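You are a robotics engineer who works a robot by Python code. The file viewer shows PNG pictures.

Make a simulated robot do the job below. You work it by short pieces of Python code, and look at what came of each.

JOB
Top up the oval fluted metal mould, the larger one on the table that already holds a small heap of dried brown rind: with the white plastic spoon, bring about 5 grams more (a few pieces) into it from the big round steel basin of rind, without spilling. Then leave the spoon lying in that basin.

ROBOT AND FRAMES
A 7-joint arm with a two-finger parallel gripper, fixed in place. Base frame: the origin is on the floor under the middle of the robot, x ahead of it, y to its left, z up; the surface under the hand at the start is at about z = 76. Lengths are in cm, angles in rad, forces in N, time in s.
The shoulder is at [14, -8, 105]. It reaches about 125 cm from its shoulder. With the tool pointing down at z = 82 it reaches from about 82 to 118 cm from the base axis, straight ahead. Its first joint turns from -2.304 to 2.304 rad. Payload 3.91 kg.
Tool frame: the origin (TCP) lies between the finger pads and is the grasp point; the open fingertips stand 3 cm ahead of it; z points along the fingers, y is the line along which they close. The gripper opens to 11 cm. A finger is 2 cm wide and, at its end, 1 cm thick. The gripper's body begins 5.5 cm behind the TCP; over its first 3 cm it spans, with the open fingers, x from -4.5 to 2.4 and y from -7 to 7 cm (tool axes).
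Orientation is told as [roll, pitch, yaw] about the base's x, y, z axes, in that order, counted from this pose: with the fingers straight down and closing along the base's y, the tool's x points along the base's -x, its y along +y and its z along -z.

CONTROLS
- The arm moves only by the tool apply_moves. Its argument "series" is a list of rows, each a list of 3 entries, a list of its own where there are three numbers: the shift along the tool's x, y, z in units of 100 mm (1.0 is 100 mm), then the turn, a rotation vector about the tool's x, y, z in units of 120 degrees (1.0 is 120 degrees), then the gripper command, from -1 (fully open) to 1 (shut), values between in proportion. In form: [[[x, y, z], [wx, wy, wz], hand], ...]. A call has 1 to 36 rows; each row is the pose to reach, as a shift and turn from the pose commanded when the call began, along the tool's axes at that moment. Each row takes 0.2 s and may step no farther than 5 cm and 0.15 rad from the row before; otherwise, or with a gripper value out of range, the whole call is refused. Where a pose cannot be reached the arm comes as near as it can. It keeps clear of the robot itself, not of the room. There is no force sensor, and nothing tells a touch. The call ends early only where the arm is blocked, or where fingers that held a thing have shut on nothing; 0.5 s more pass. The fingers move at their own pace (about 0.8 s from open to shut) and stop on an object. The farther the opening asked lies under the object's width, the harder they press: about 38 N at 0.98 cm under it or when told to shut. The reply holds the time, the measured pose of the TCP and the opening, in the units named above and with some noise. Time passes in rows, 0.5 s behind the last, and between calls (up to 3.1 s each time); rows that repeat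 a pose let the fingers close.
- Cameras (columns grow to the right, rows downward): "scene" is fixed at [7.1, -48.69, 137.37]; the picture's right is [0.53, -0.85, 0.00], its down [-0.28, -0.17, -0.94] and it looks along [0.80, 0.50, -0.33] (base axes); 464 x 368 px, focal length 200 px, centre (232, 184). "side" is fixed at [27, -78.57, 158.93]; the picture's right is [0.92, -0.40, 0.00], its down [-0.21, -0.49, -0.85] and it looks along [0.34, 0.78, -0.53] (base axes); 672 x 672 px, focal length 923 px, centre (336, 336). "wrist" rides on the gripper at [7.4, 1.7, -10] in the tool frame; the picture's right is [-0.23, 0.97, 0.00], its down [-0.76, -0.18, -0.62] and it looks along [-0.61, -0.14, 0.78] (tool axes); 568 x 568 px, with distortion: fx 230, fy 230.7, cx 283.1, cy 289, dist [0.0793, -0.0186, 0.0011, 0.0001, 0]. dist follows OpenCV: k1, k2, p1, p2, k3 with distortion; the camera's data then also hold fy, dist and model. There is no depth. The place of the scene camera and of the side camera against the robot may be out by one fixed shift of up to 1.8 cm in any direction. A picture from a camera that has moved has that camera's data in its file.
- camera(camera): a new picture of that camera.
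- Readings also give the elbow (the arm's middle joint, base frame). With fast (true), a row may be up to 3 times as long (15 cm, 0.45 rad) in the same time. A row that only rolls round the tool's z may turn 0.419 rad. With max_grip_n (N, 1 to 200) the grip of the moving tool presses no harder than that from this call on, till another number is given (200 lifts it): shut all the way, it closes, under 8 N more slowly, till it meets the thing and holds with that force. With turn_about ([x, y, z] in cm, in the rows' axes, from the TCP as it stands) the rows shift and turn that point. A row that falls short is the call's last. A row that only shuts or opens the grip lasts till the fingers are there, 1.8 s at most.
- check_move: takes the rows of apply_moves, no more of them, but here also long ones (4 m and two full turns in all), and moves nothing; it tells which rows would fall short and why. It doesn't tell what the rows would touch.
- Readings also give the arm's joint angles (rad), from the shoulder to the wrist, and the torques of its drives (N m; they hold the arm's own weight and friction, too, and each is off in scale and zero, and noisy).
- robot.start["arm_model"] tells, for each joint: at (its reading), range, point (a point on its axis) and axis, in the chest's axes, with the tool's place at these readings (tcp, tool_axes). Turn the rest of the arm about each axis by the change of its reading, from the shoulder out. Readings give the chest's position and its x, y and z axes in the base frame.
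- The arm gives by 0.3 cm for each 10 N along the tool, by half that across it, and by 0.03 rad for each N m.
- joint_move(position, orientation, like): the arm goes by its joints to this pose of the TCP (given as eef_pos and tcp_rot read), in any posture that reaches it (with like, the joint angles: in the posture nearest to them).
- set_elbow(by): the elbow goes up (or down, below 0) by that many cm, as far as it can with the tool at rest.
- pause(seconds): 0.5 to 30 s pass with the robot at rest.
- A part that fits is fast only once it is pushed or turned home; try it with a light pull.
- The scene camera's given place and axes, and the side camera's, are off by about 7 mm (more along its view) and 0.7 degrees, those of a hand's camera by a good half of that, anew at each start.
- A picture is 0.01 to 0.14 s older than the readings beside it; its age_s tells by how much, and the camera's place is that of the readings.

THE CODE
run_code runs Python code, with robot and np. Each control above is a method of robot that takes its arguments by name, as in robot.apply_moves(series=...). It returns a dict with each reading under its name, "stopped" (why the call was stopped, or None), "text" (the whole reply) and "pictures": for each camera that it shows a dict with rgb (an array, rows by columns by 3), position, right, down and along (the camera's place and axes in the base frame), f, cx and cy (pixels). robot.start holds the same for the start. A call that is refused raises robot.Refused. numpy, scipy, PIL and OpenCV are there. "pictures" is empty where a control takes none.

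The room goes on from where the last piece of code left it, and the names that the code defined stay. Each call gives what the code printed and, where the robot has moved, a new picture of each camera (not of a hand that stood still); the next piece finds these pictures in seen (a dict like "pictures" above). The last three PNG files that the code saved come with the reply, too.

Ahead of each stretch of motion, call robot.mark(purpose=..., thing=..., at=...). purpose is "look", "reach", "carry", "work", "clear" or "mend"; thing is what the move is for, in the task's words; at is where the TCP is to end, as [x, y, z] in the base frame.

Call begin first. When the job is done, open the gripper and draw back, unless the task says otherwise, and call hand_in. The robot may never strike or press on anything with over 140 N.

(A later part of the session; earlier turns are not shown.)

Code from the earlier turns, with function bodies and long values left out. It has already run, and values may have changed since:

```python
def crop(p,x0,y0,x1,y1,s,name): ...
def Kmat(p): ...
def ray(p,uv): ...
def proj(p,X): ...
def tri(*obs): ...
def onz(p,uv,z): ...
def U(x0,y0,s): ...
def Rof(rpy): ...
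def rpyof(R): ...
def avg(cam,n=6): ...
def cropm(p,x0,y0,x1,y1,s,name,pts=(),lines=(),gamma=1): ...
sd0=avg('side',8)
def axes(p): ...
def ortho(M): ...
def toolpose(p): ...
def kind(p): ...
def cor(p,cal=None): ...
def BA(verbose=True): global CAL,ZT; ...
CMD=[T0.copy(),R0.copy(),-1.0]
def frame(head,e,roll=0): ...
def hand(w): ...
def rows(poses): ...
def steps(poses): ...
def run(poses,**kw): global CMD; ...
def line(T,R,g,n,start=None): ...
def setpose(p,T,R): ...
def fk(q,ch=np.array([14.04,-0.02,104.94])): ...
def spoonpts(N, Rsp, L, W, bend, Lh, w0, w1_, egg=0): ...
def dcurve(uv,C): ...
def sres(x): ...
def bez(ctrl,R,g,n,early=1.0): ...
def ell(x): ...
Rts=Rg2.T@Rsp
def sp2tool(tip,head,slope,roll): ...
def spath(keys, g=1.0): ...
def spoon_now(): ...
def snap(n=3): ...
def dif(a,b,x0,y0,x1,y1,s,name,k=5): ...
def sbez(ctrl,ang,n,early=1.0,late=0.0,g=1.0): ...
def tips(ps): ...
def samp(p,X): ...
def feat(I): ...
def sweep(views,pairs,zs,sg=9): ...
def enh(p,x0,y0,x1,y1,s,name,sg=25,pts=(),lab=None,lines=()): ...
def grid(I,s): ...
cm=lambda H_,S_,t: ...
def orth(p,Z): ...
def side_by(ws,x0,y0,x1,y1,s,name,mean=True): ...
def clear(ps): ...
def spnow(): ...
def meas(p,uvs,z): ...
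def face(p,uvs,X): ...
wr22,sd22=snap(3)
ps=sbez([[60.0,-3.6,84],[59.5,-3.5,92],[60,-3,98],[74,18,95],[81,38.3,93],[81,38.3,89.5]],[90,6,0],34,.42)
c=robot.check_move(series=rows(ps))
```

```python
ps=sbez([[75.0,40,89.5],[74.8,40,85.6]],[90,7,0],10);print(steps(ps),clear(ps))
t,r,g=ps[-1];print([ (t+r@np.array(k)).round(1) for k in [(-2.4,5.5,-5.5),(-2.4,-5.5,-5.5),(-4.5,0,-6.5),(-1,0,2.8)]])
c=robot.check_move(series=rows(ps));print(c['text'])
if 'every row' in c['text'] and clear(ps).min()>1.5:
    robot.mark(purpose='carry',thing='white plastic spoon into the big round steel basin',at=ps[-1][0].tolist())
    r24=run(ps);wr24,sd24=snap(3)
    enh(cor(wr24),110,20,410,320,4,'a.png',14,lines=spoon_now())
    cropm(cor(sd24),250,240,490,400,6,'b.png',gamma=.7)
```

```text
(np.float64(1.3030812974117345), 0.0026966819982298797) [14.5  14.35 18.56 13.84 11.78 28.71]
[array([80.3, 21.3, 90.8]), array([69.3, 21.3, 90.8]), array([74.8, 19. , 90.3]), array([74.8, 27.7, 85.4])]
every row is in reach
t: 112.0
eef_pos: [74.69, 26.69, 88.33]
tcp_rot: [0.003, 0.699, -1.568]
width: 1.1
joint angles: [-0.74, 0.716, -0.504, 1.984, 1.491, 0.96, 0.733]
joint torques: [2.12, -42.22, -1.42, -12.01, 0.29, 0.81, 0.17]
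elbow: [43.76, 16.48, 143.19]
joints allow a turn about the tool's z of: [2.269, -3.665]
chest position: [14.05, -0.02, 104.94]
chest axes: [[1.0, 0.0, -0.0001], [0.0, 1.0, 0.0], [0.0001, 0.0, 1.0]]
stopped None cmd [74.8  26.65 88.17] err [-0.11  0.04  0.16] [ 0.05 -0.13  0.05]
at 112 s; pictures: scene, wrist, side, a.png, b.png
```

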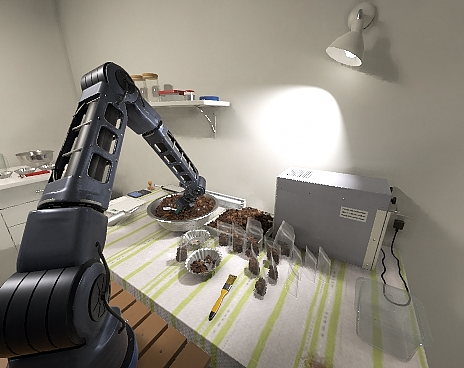

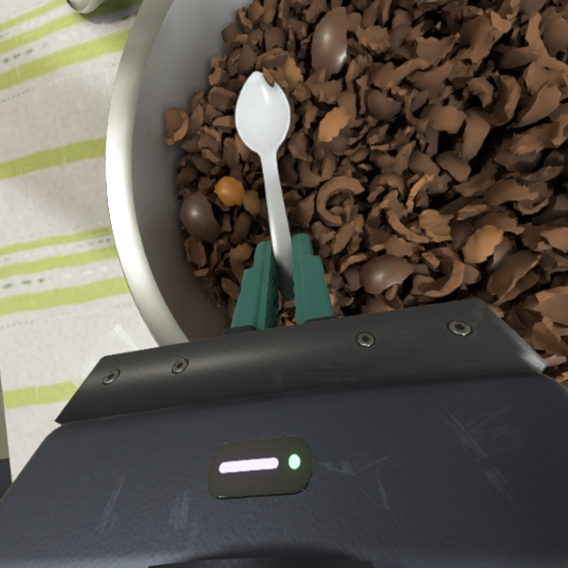

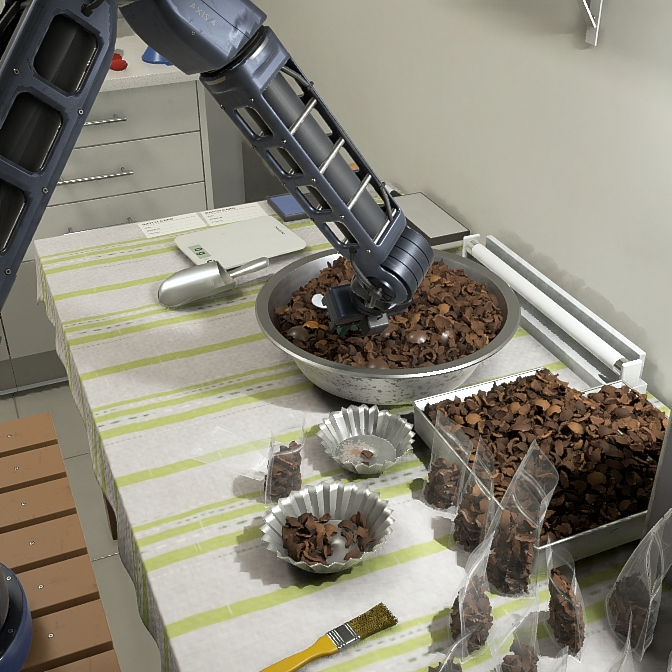

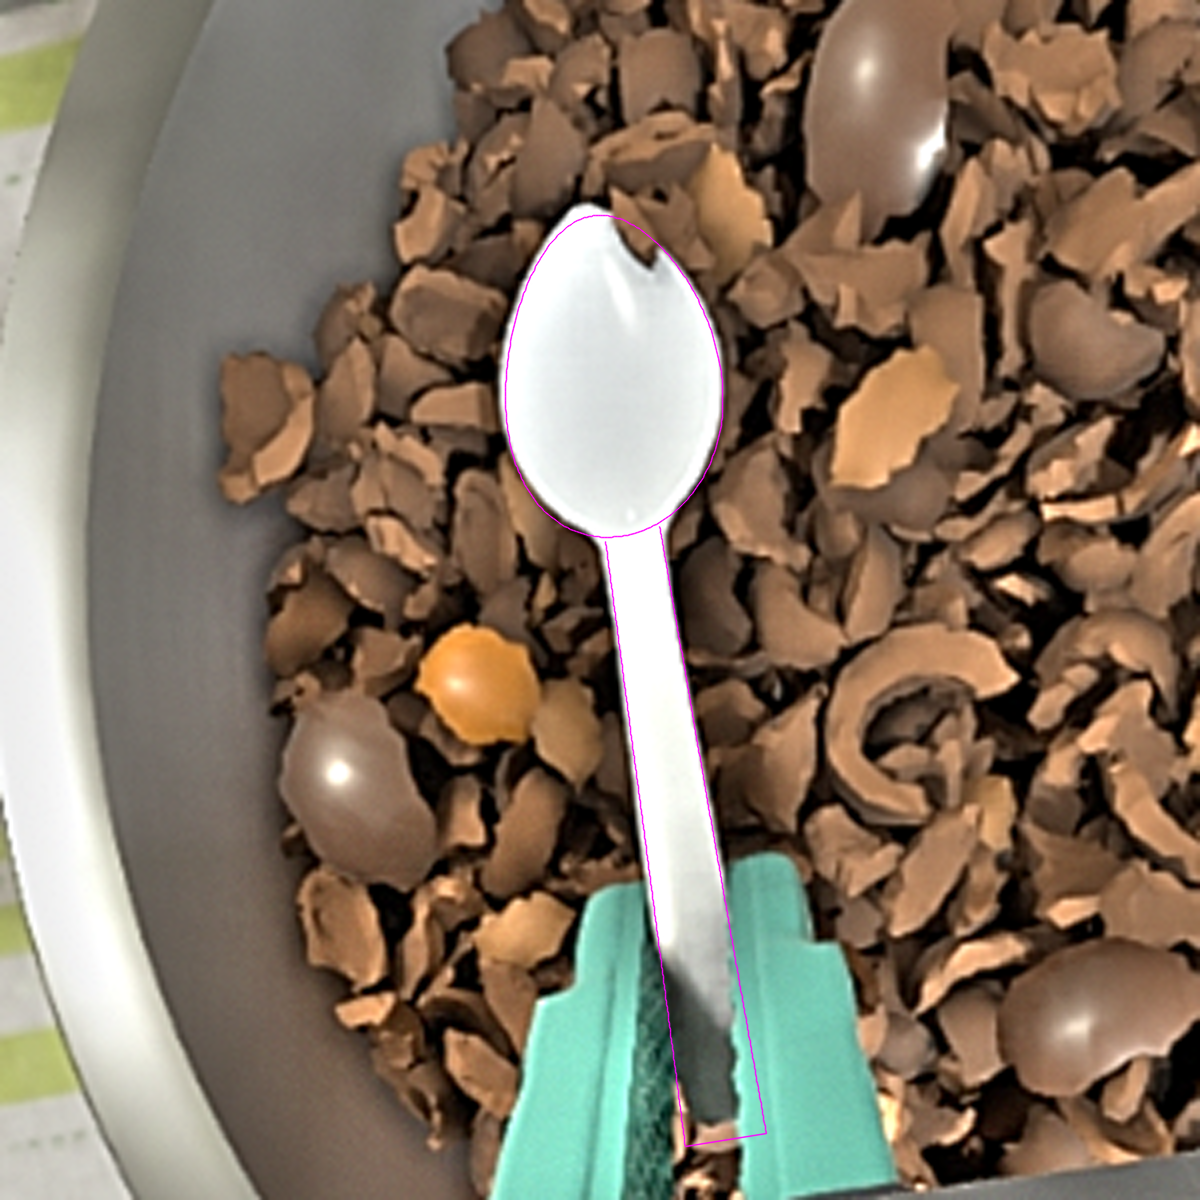

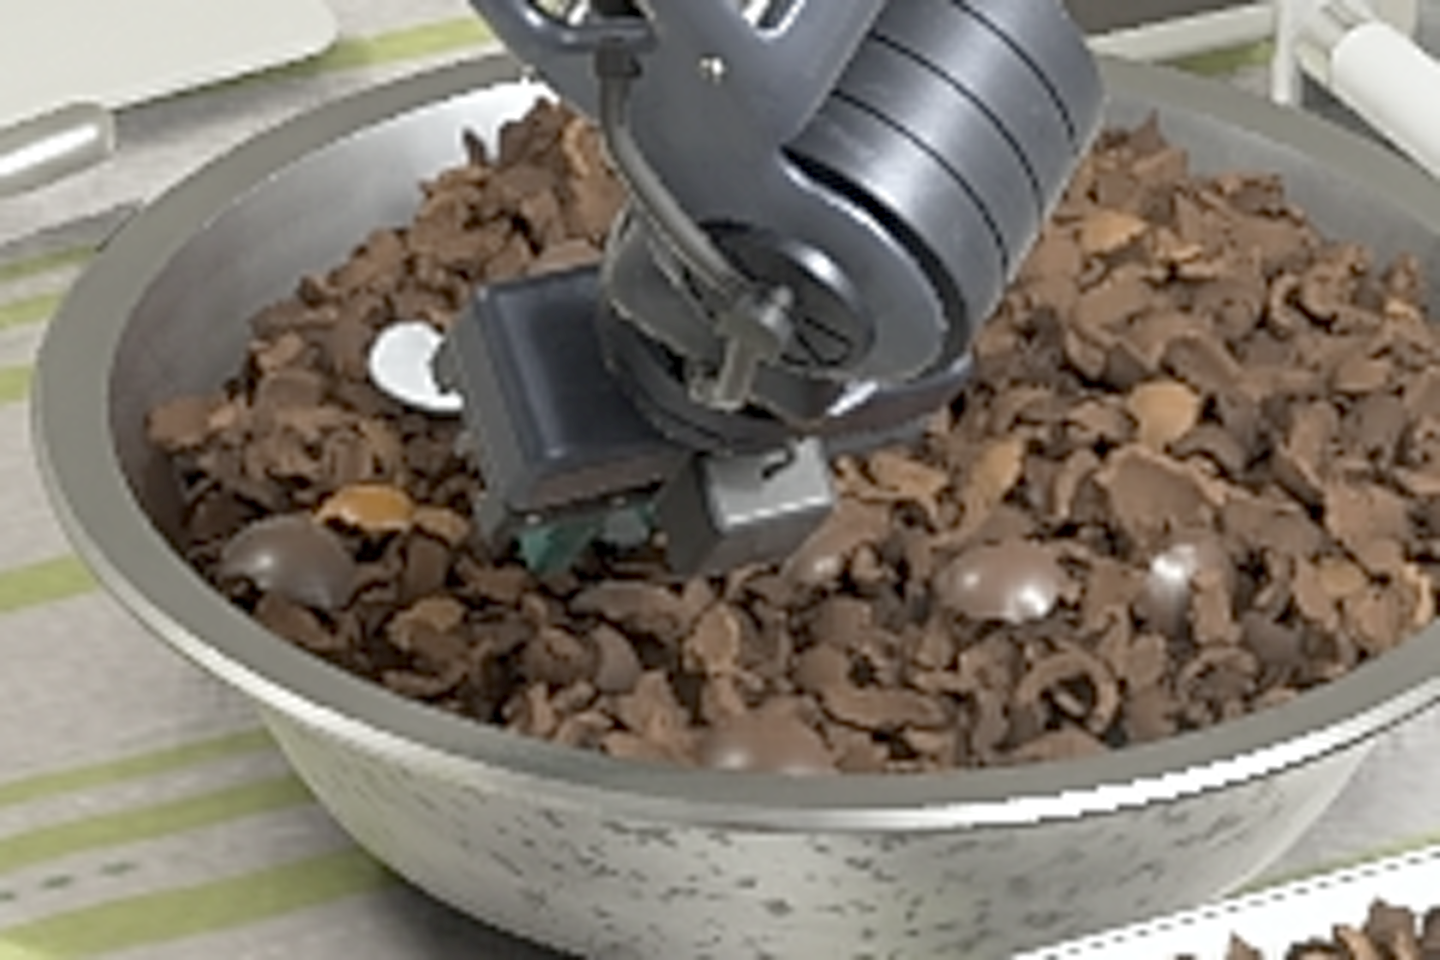

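```python
T,R=CMD[0].copy(),CMD[1].copy();Tend=T+[0,-1,21];Rend=frame(90,62)
robot.mark(purpose='clear',thing='white plastic spoon',at=Tend.tolist())
g=hand(3.0)
up=line(Tend,Rend,g,12,start=(T,R,g))
up=[(t,r,g+(-1-g)*np.clip((i-4)/6,0,1)) for i,(t,r,_) in enumerate(up)]
ps=[(T,R,g)]+up;print(steps(ps))
c=robot.check_move(series=rows(ps));print(c['text'])
if 'every row' in c['text']:
    r25=run(ps);wr25,sd25=snap(3)
    cropm(cor(wr25),80,0,500,340,3.3,'a.png',gamma=.8)
    cropm(cor(sd25),240,140,540,420,4,'b.png',gamma=.8)
    dif(sd0,sd25,0,150,672,672,2,'c.png',3)
```

```text
(np.float64(2.720679407962241), 0.027103467023440214)
every row is in reach
t: 115.5
eef_pos: [74.78, 25.75, 109.27]
tcp_rot: [-0.001, 0.49, -1.574]
width: 11.04
joint angles: [-0.962, 0.447, -0.74, 1.868, 0.946, 1.016, 1.307]
joint torques: [2.31, -33.16, -1.58, -16.3, 0.37, 0.27, 0.13]
elbow: [31.48, 11.88, 152.23]
joints allow a turn about the tool's z of: [1.745, -4.538]
chest position: [14.04, -0.02, 104.94]
chest axes: [[1.0, 0.0, -0.0001], [0.0, 1.0, 0.0], [0.0001, 0.0, 1.0]]
stopped None cmd [ 74.8   25.65 109.17] err [-0.02  0.1   0.1 ] [ 0.08  0.05 -0.16]
at 115 s; pictures: scene, wrist, side, a.png, b.png, c.png
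```

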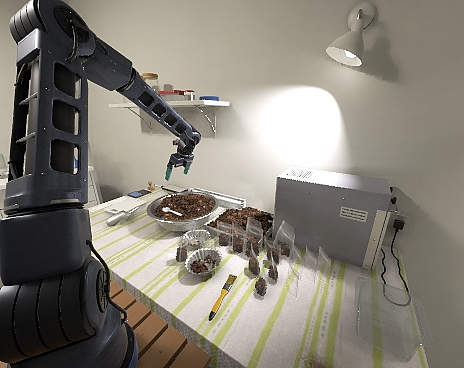

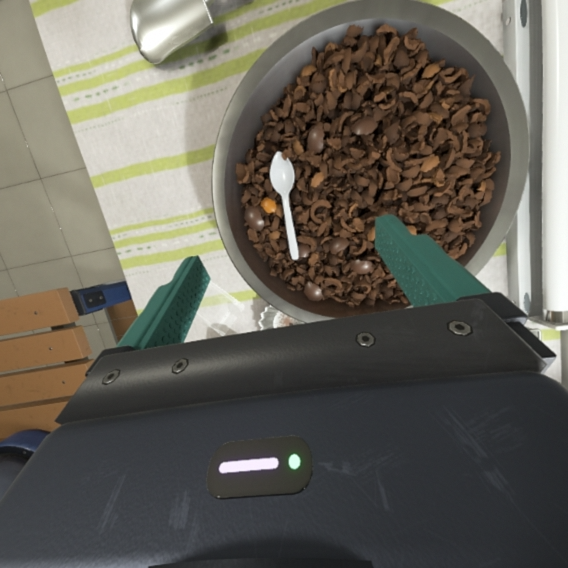

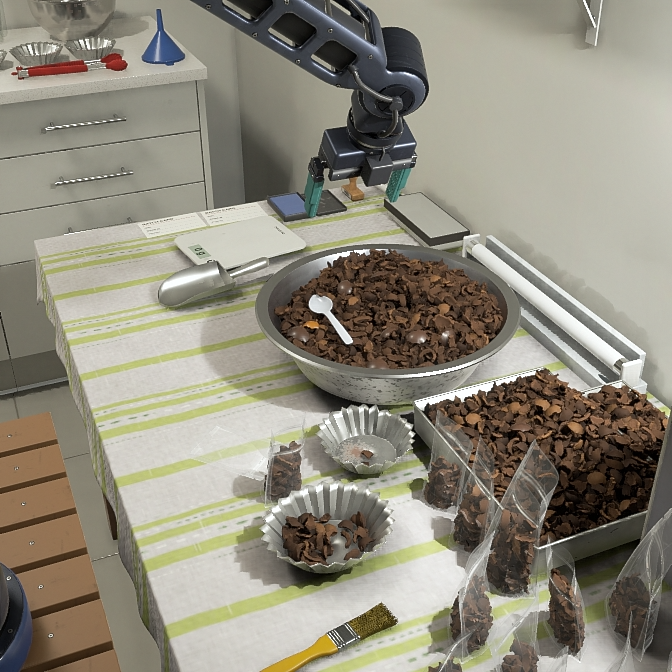

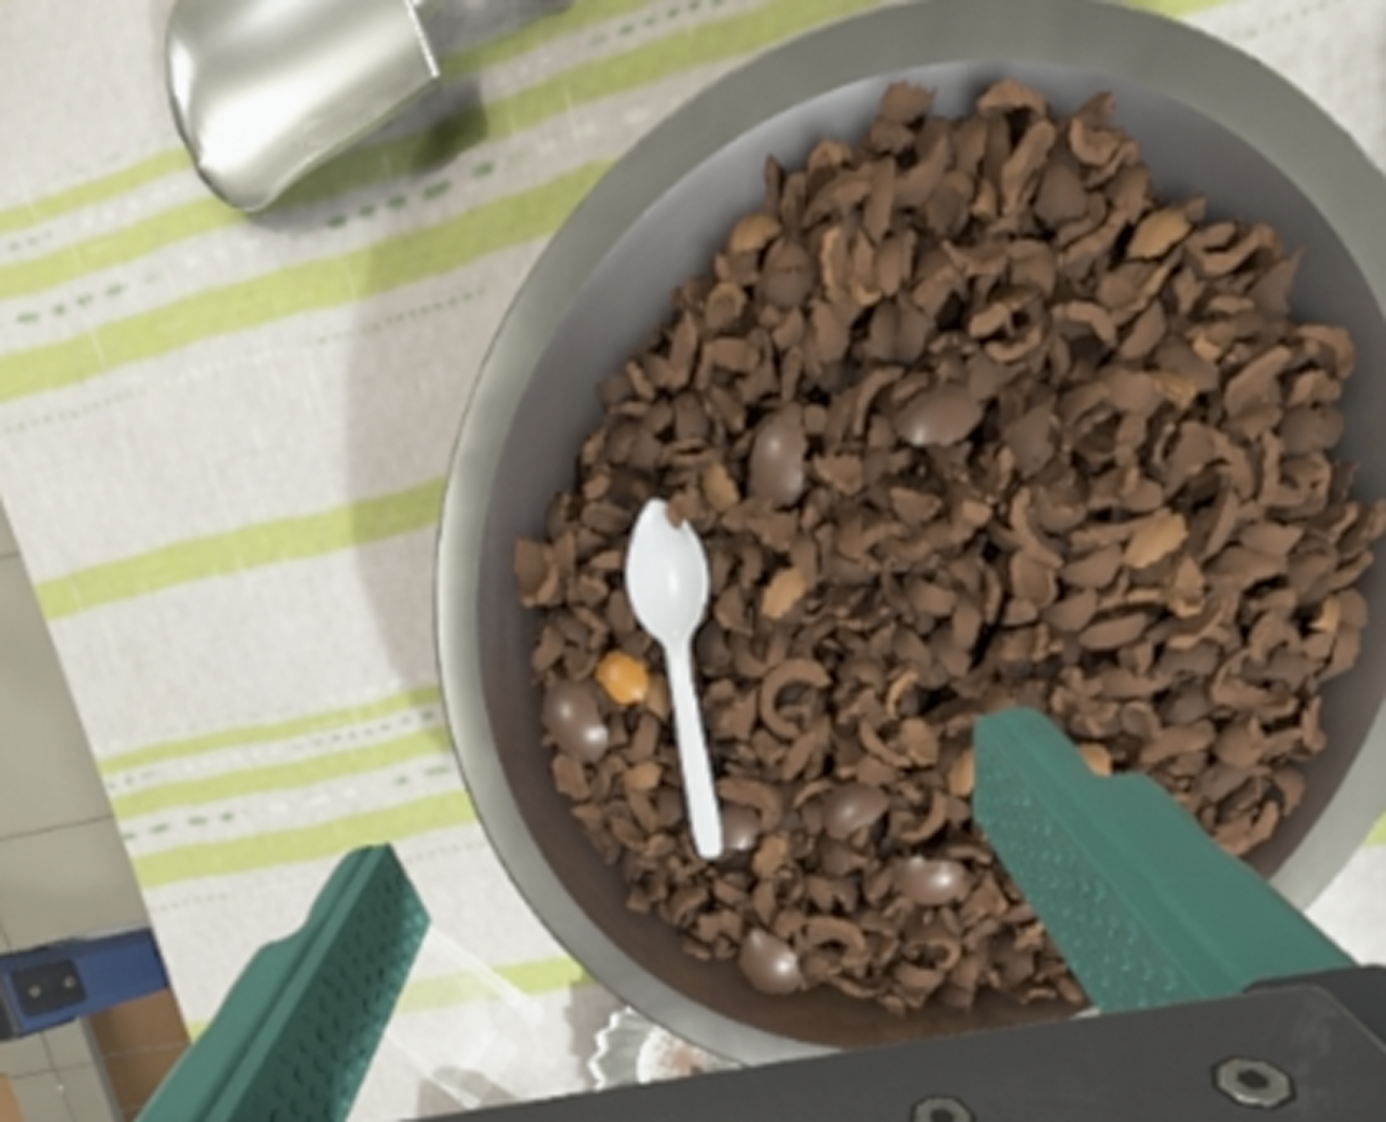

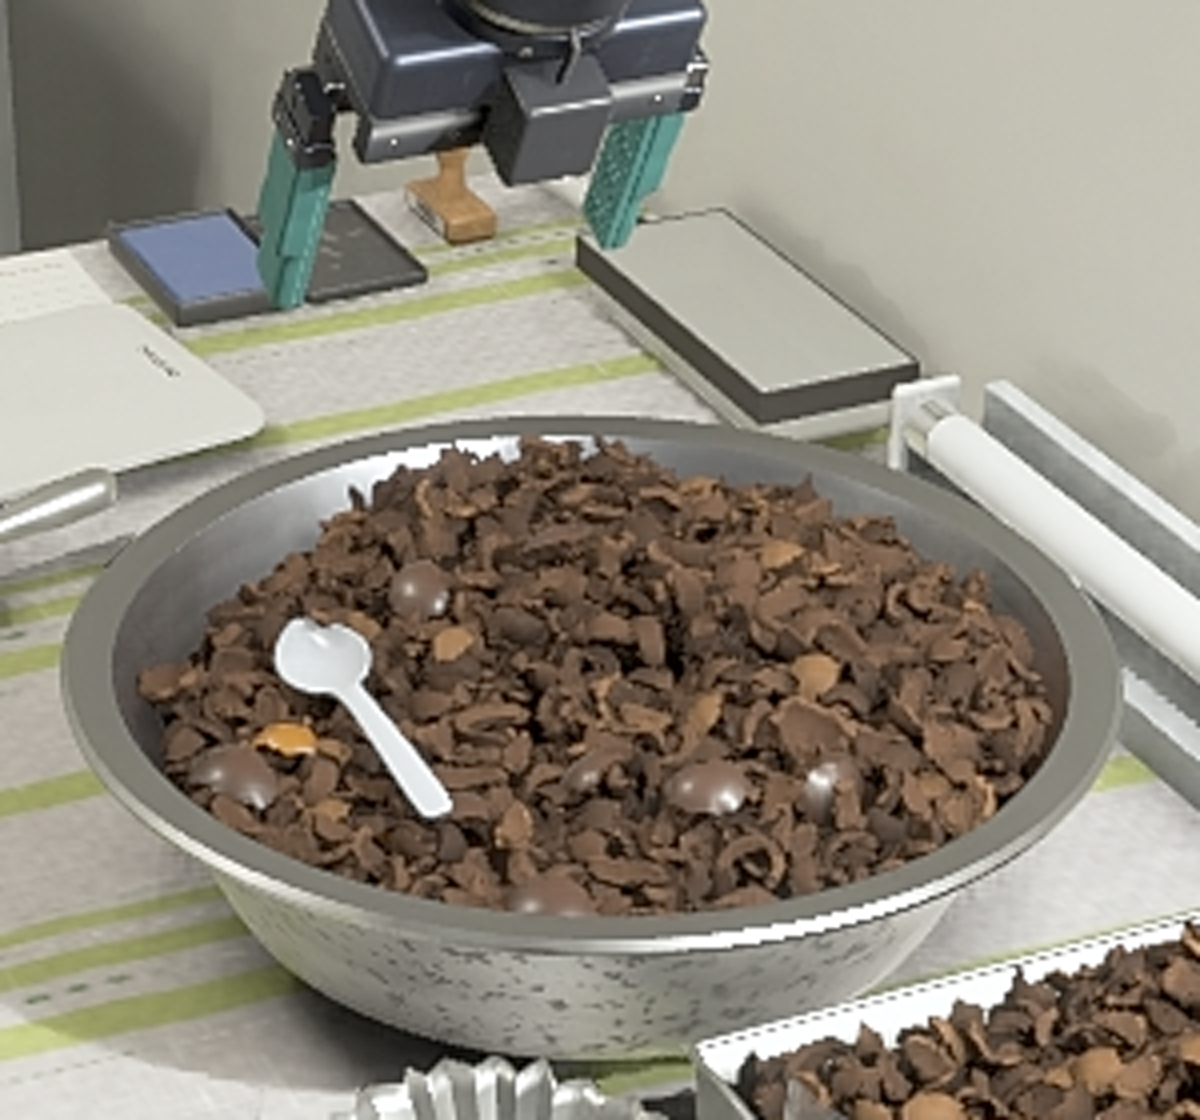

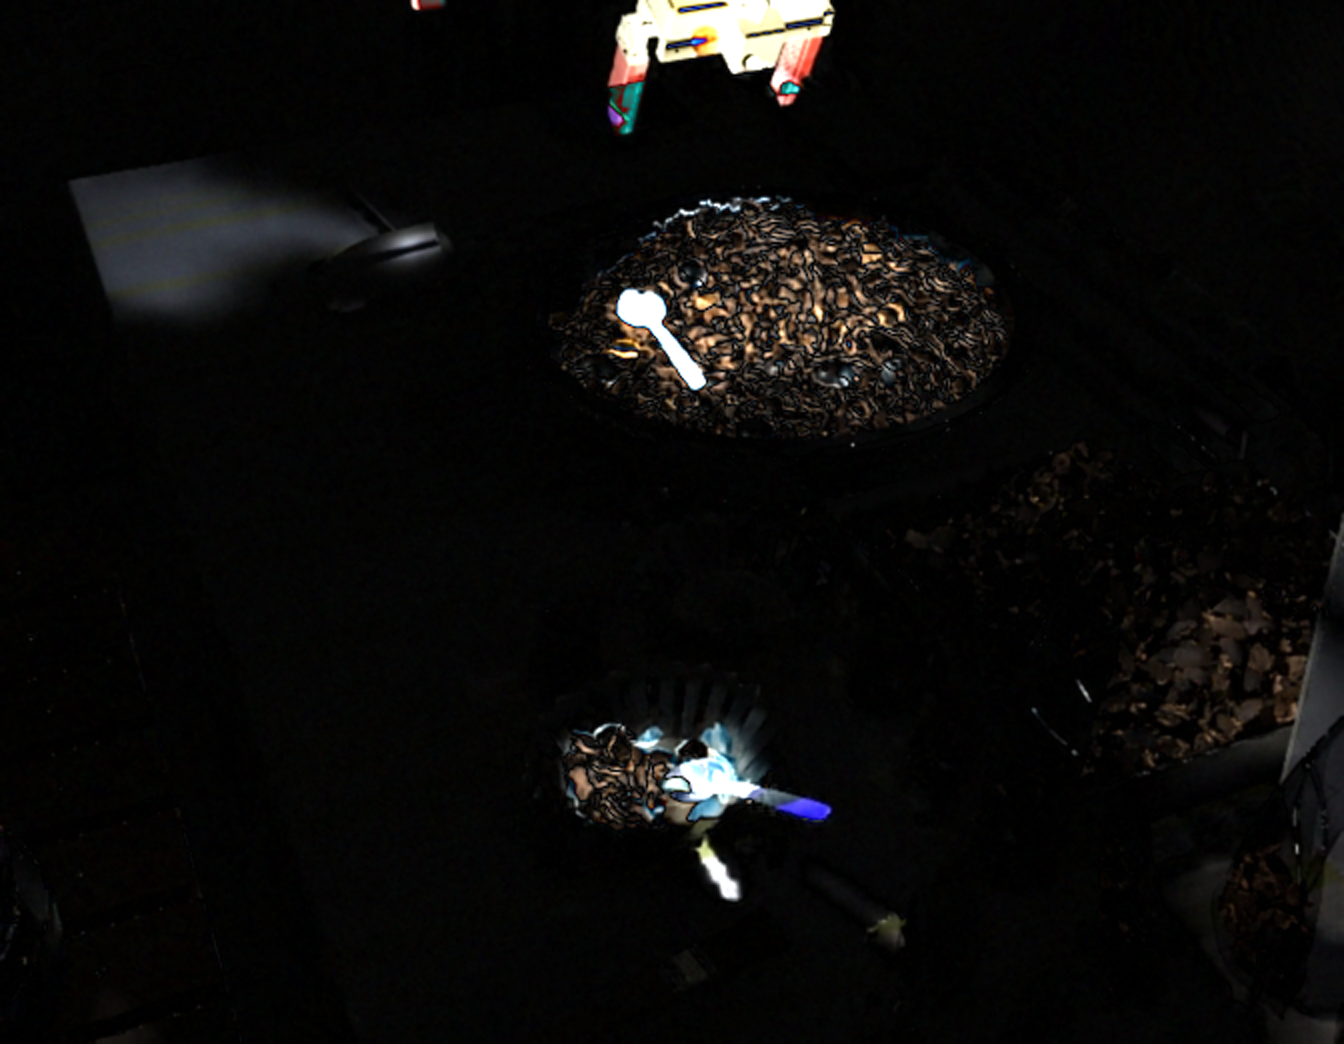

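Request:
hand_in()

```text
Handed in.
```

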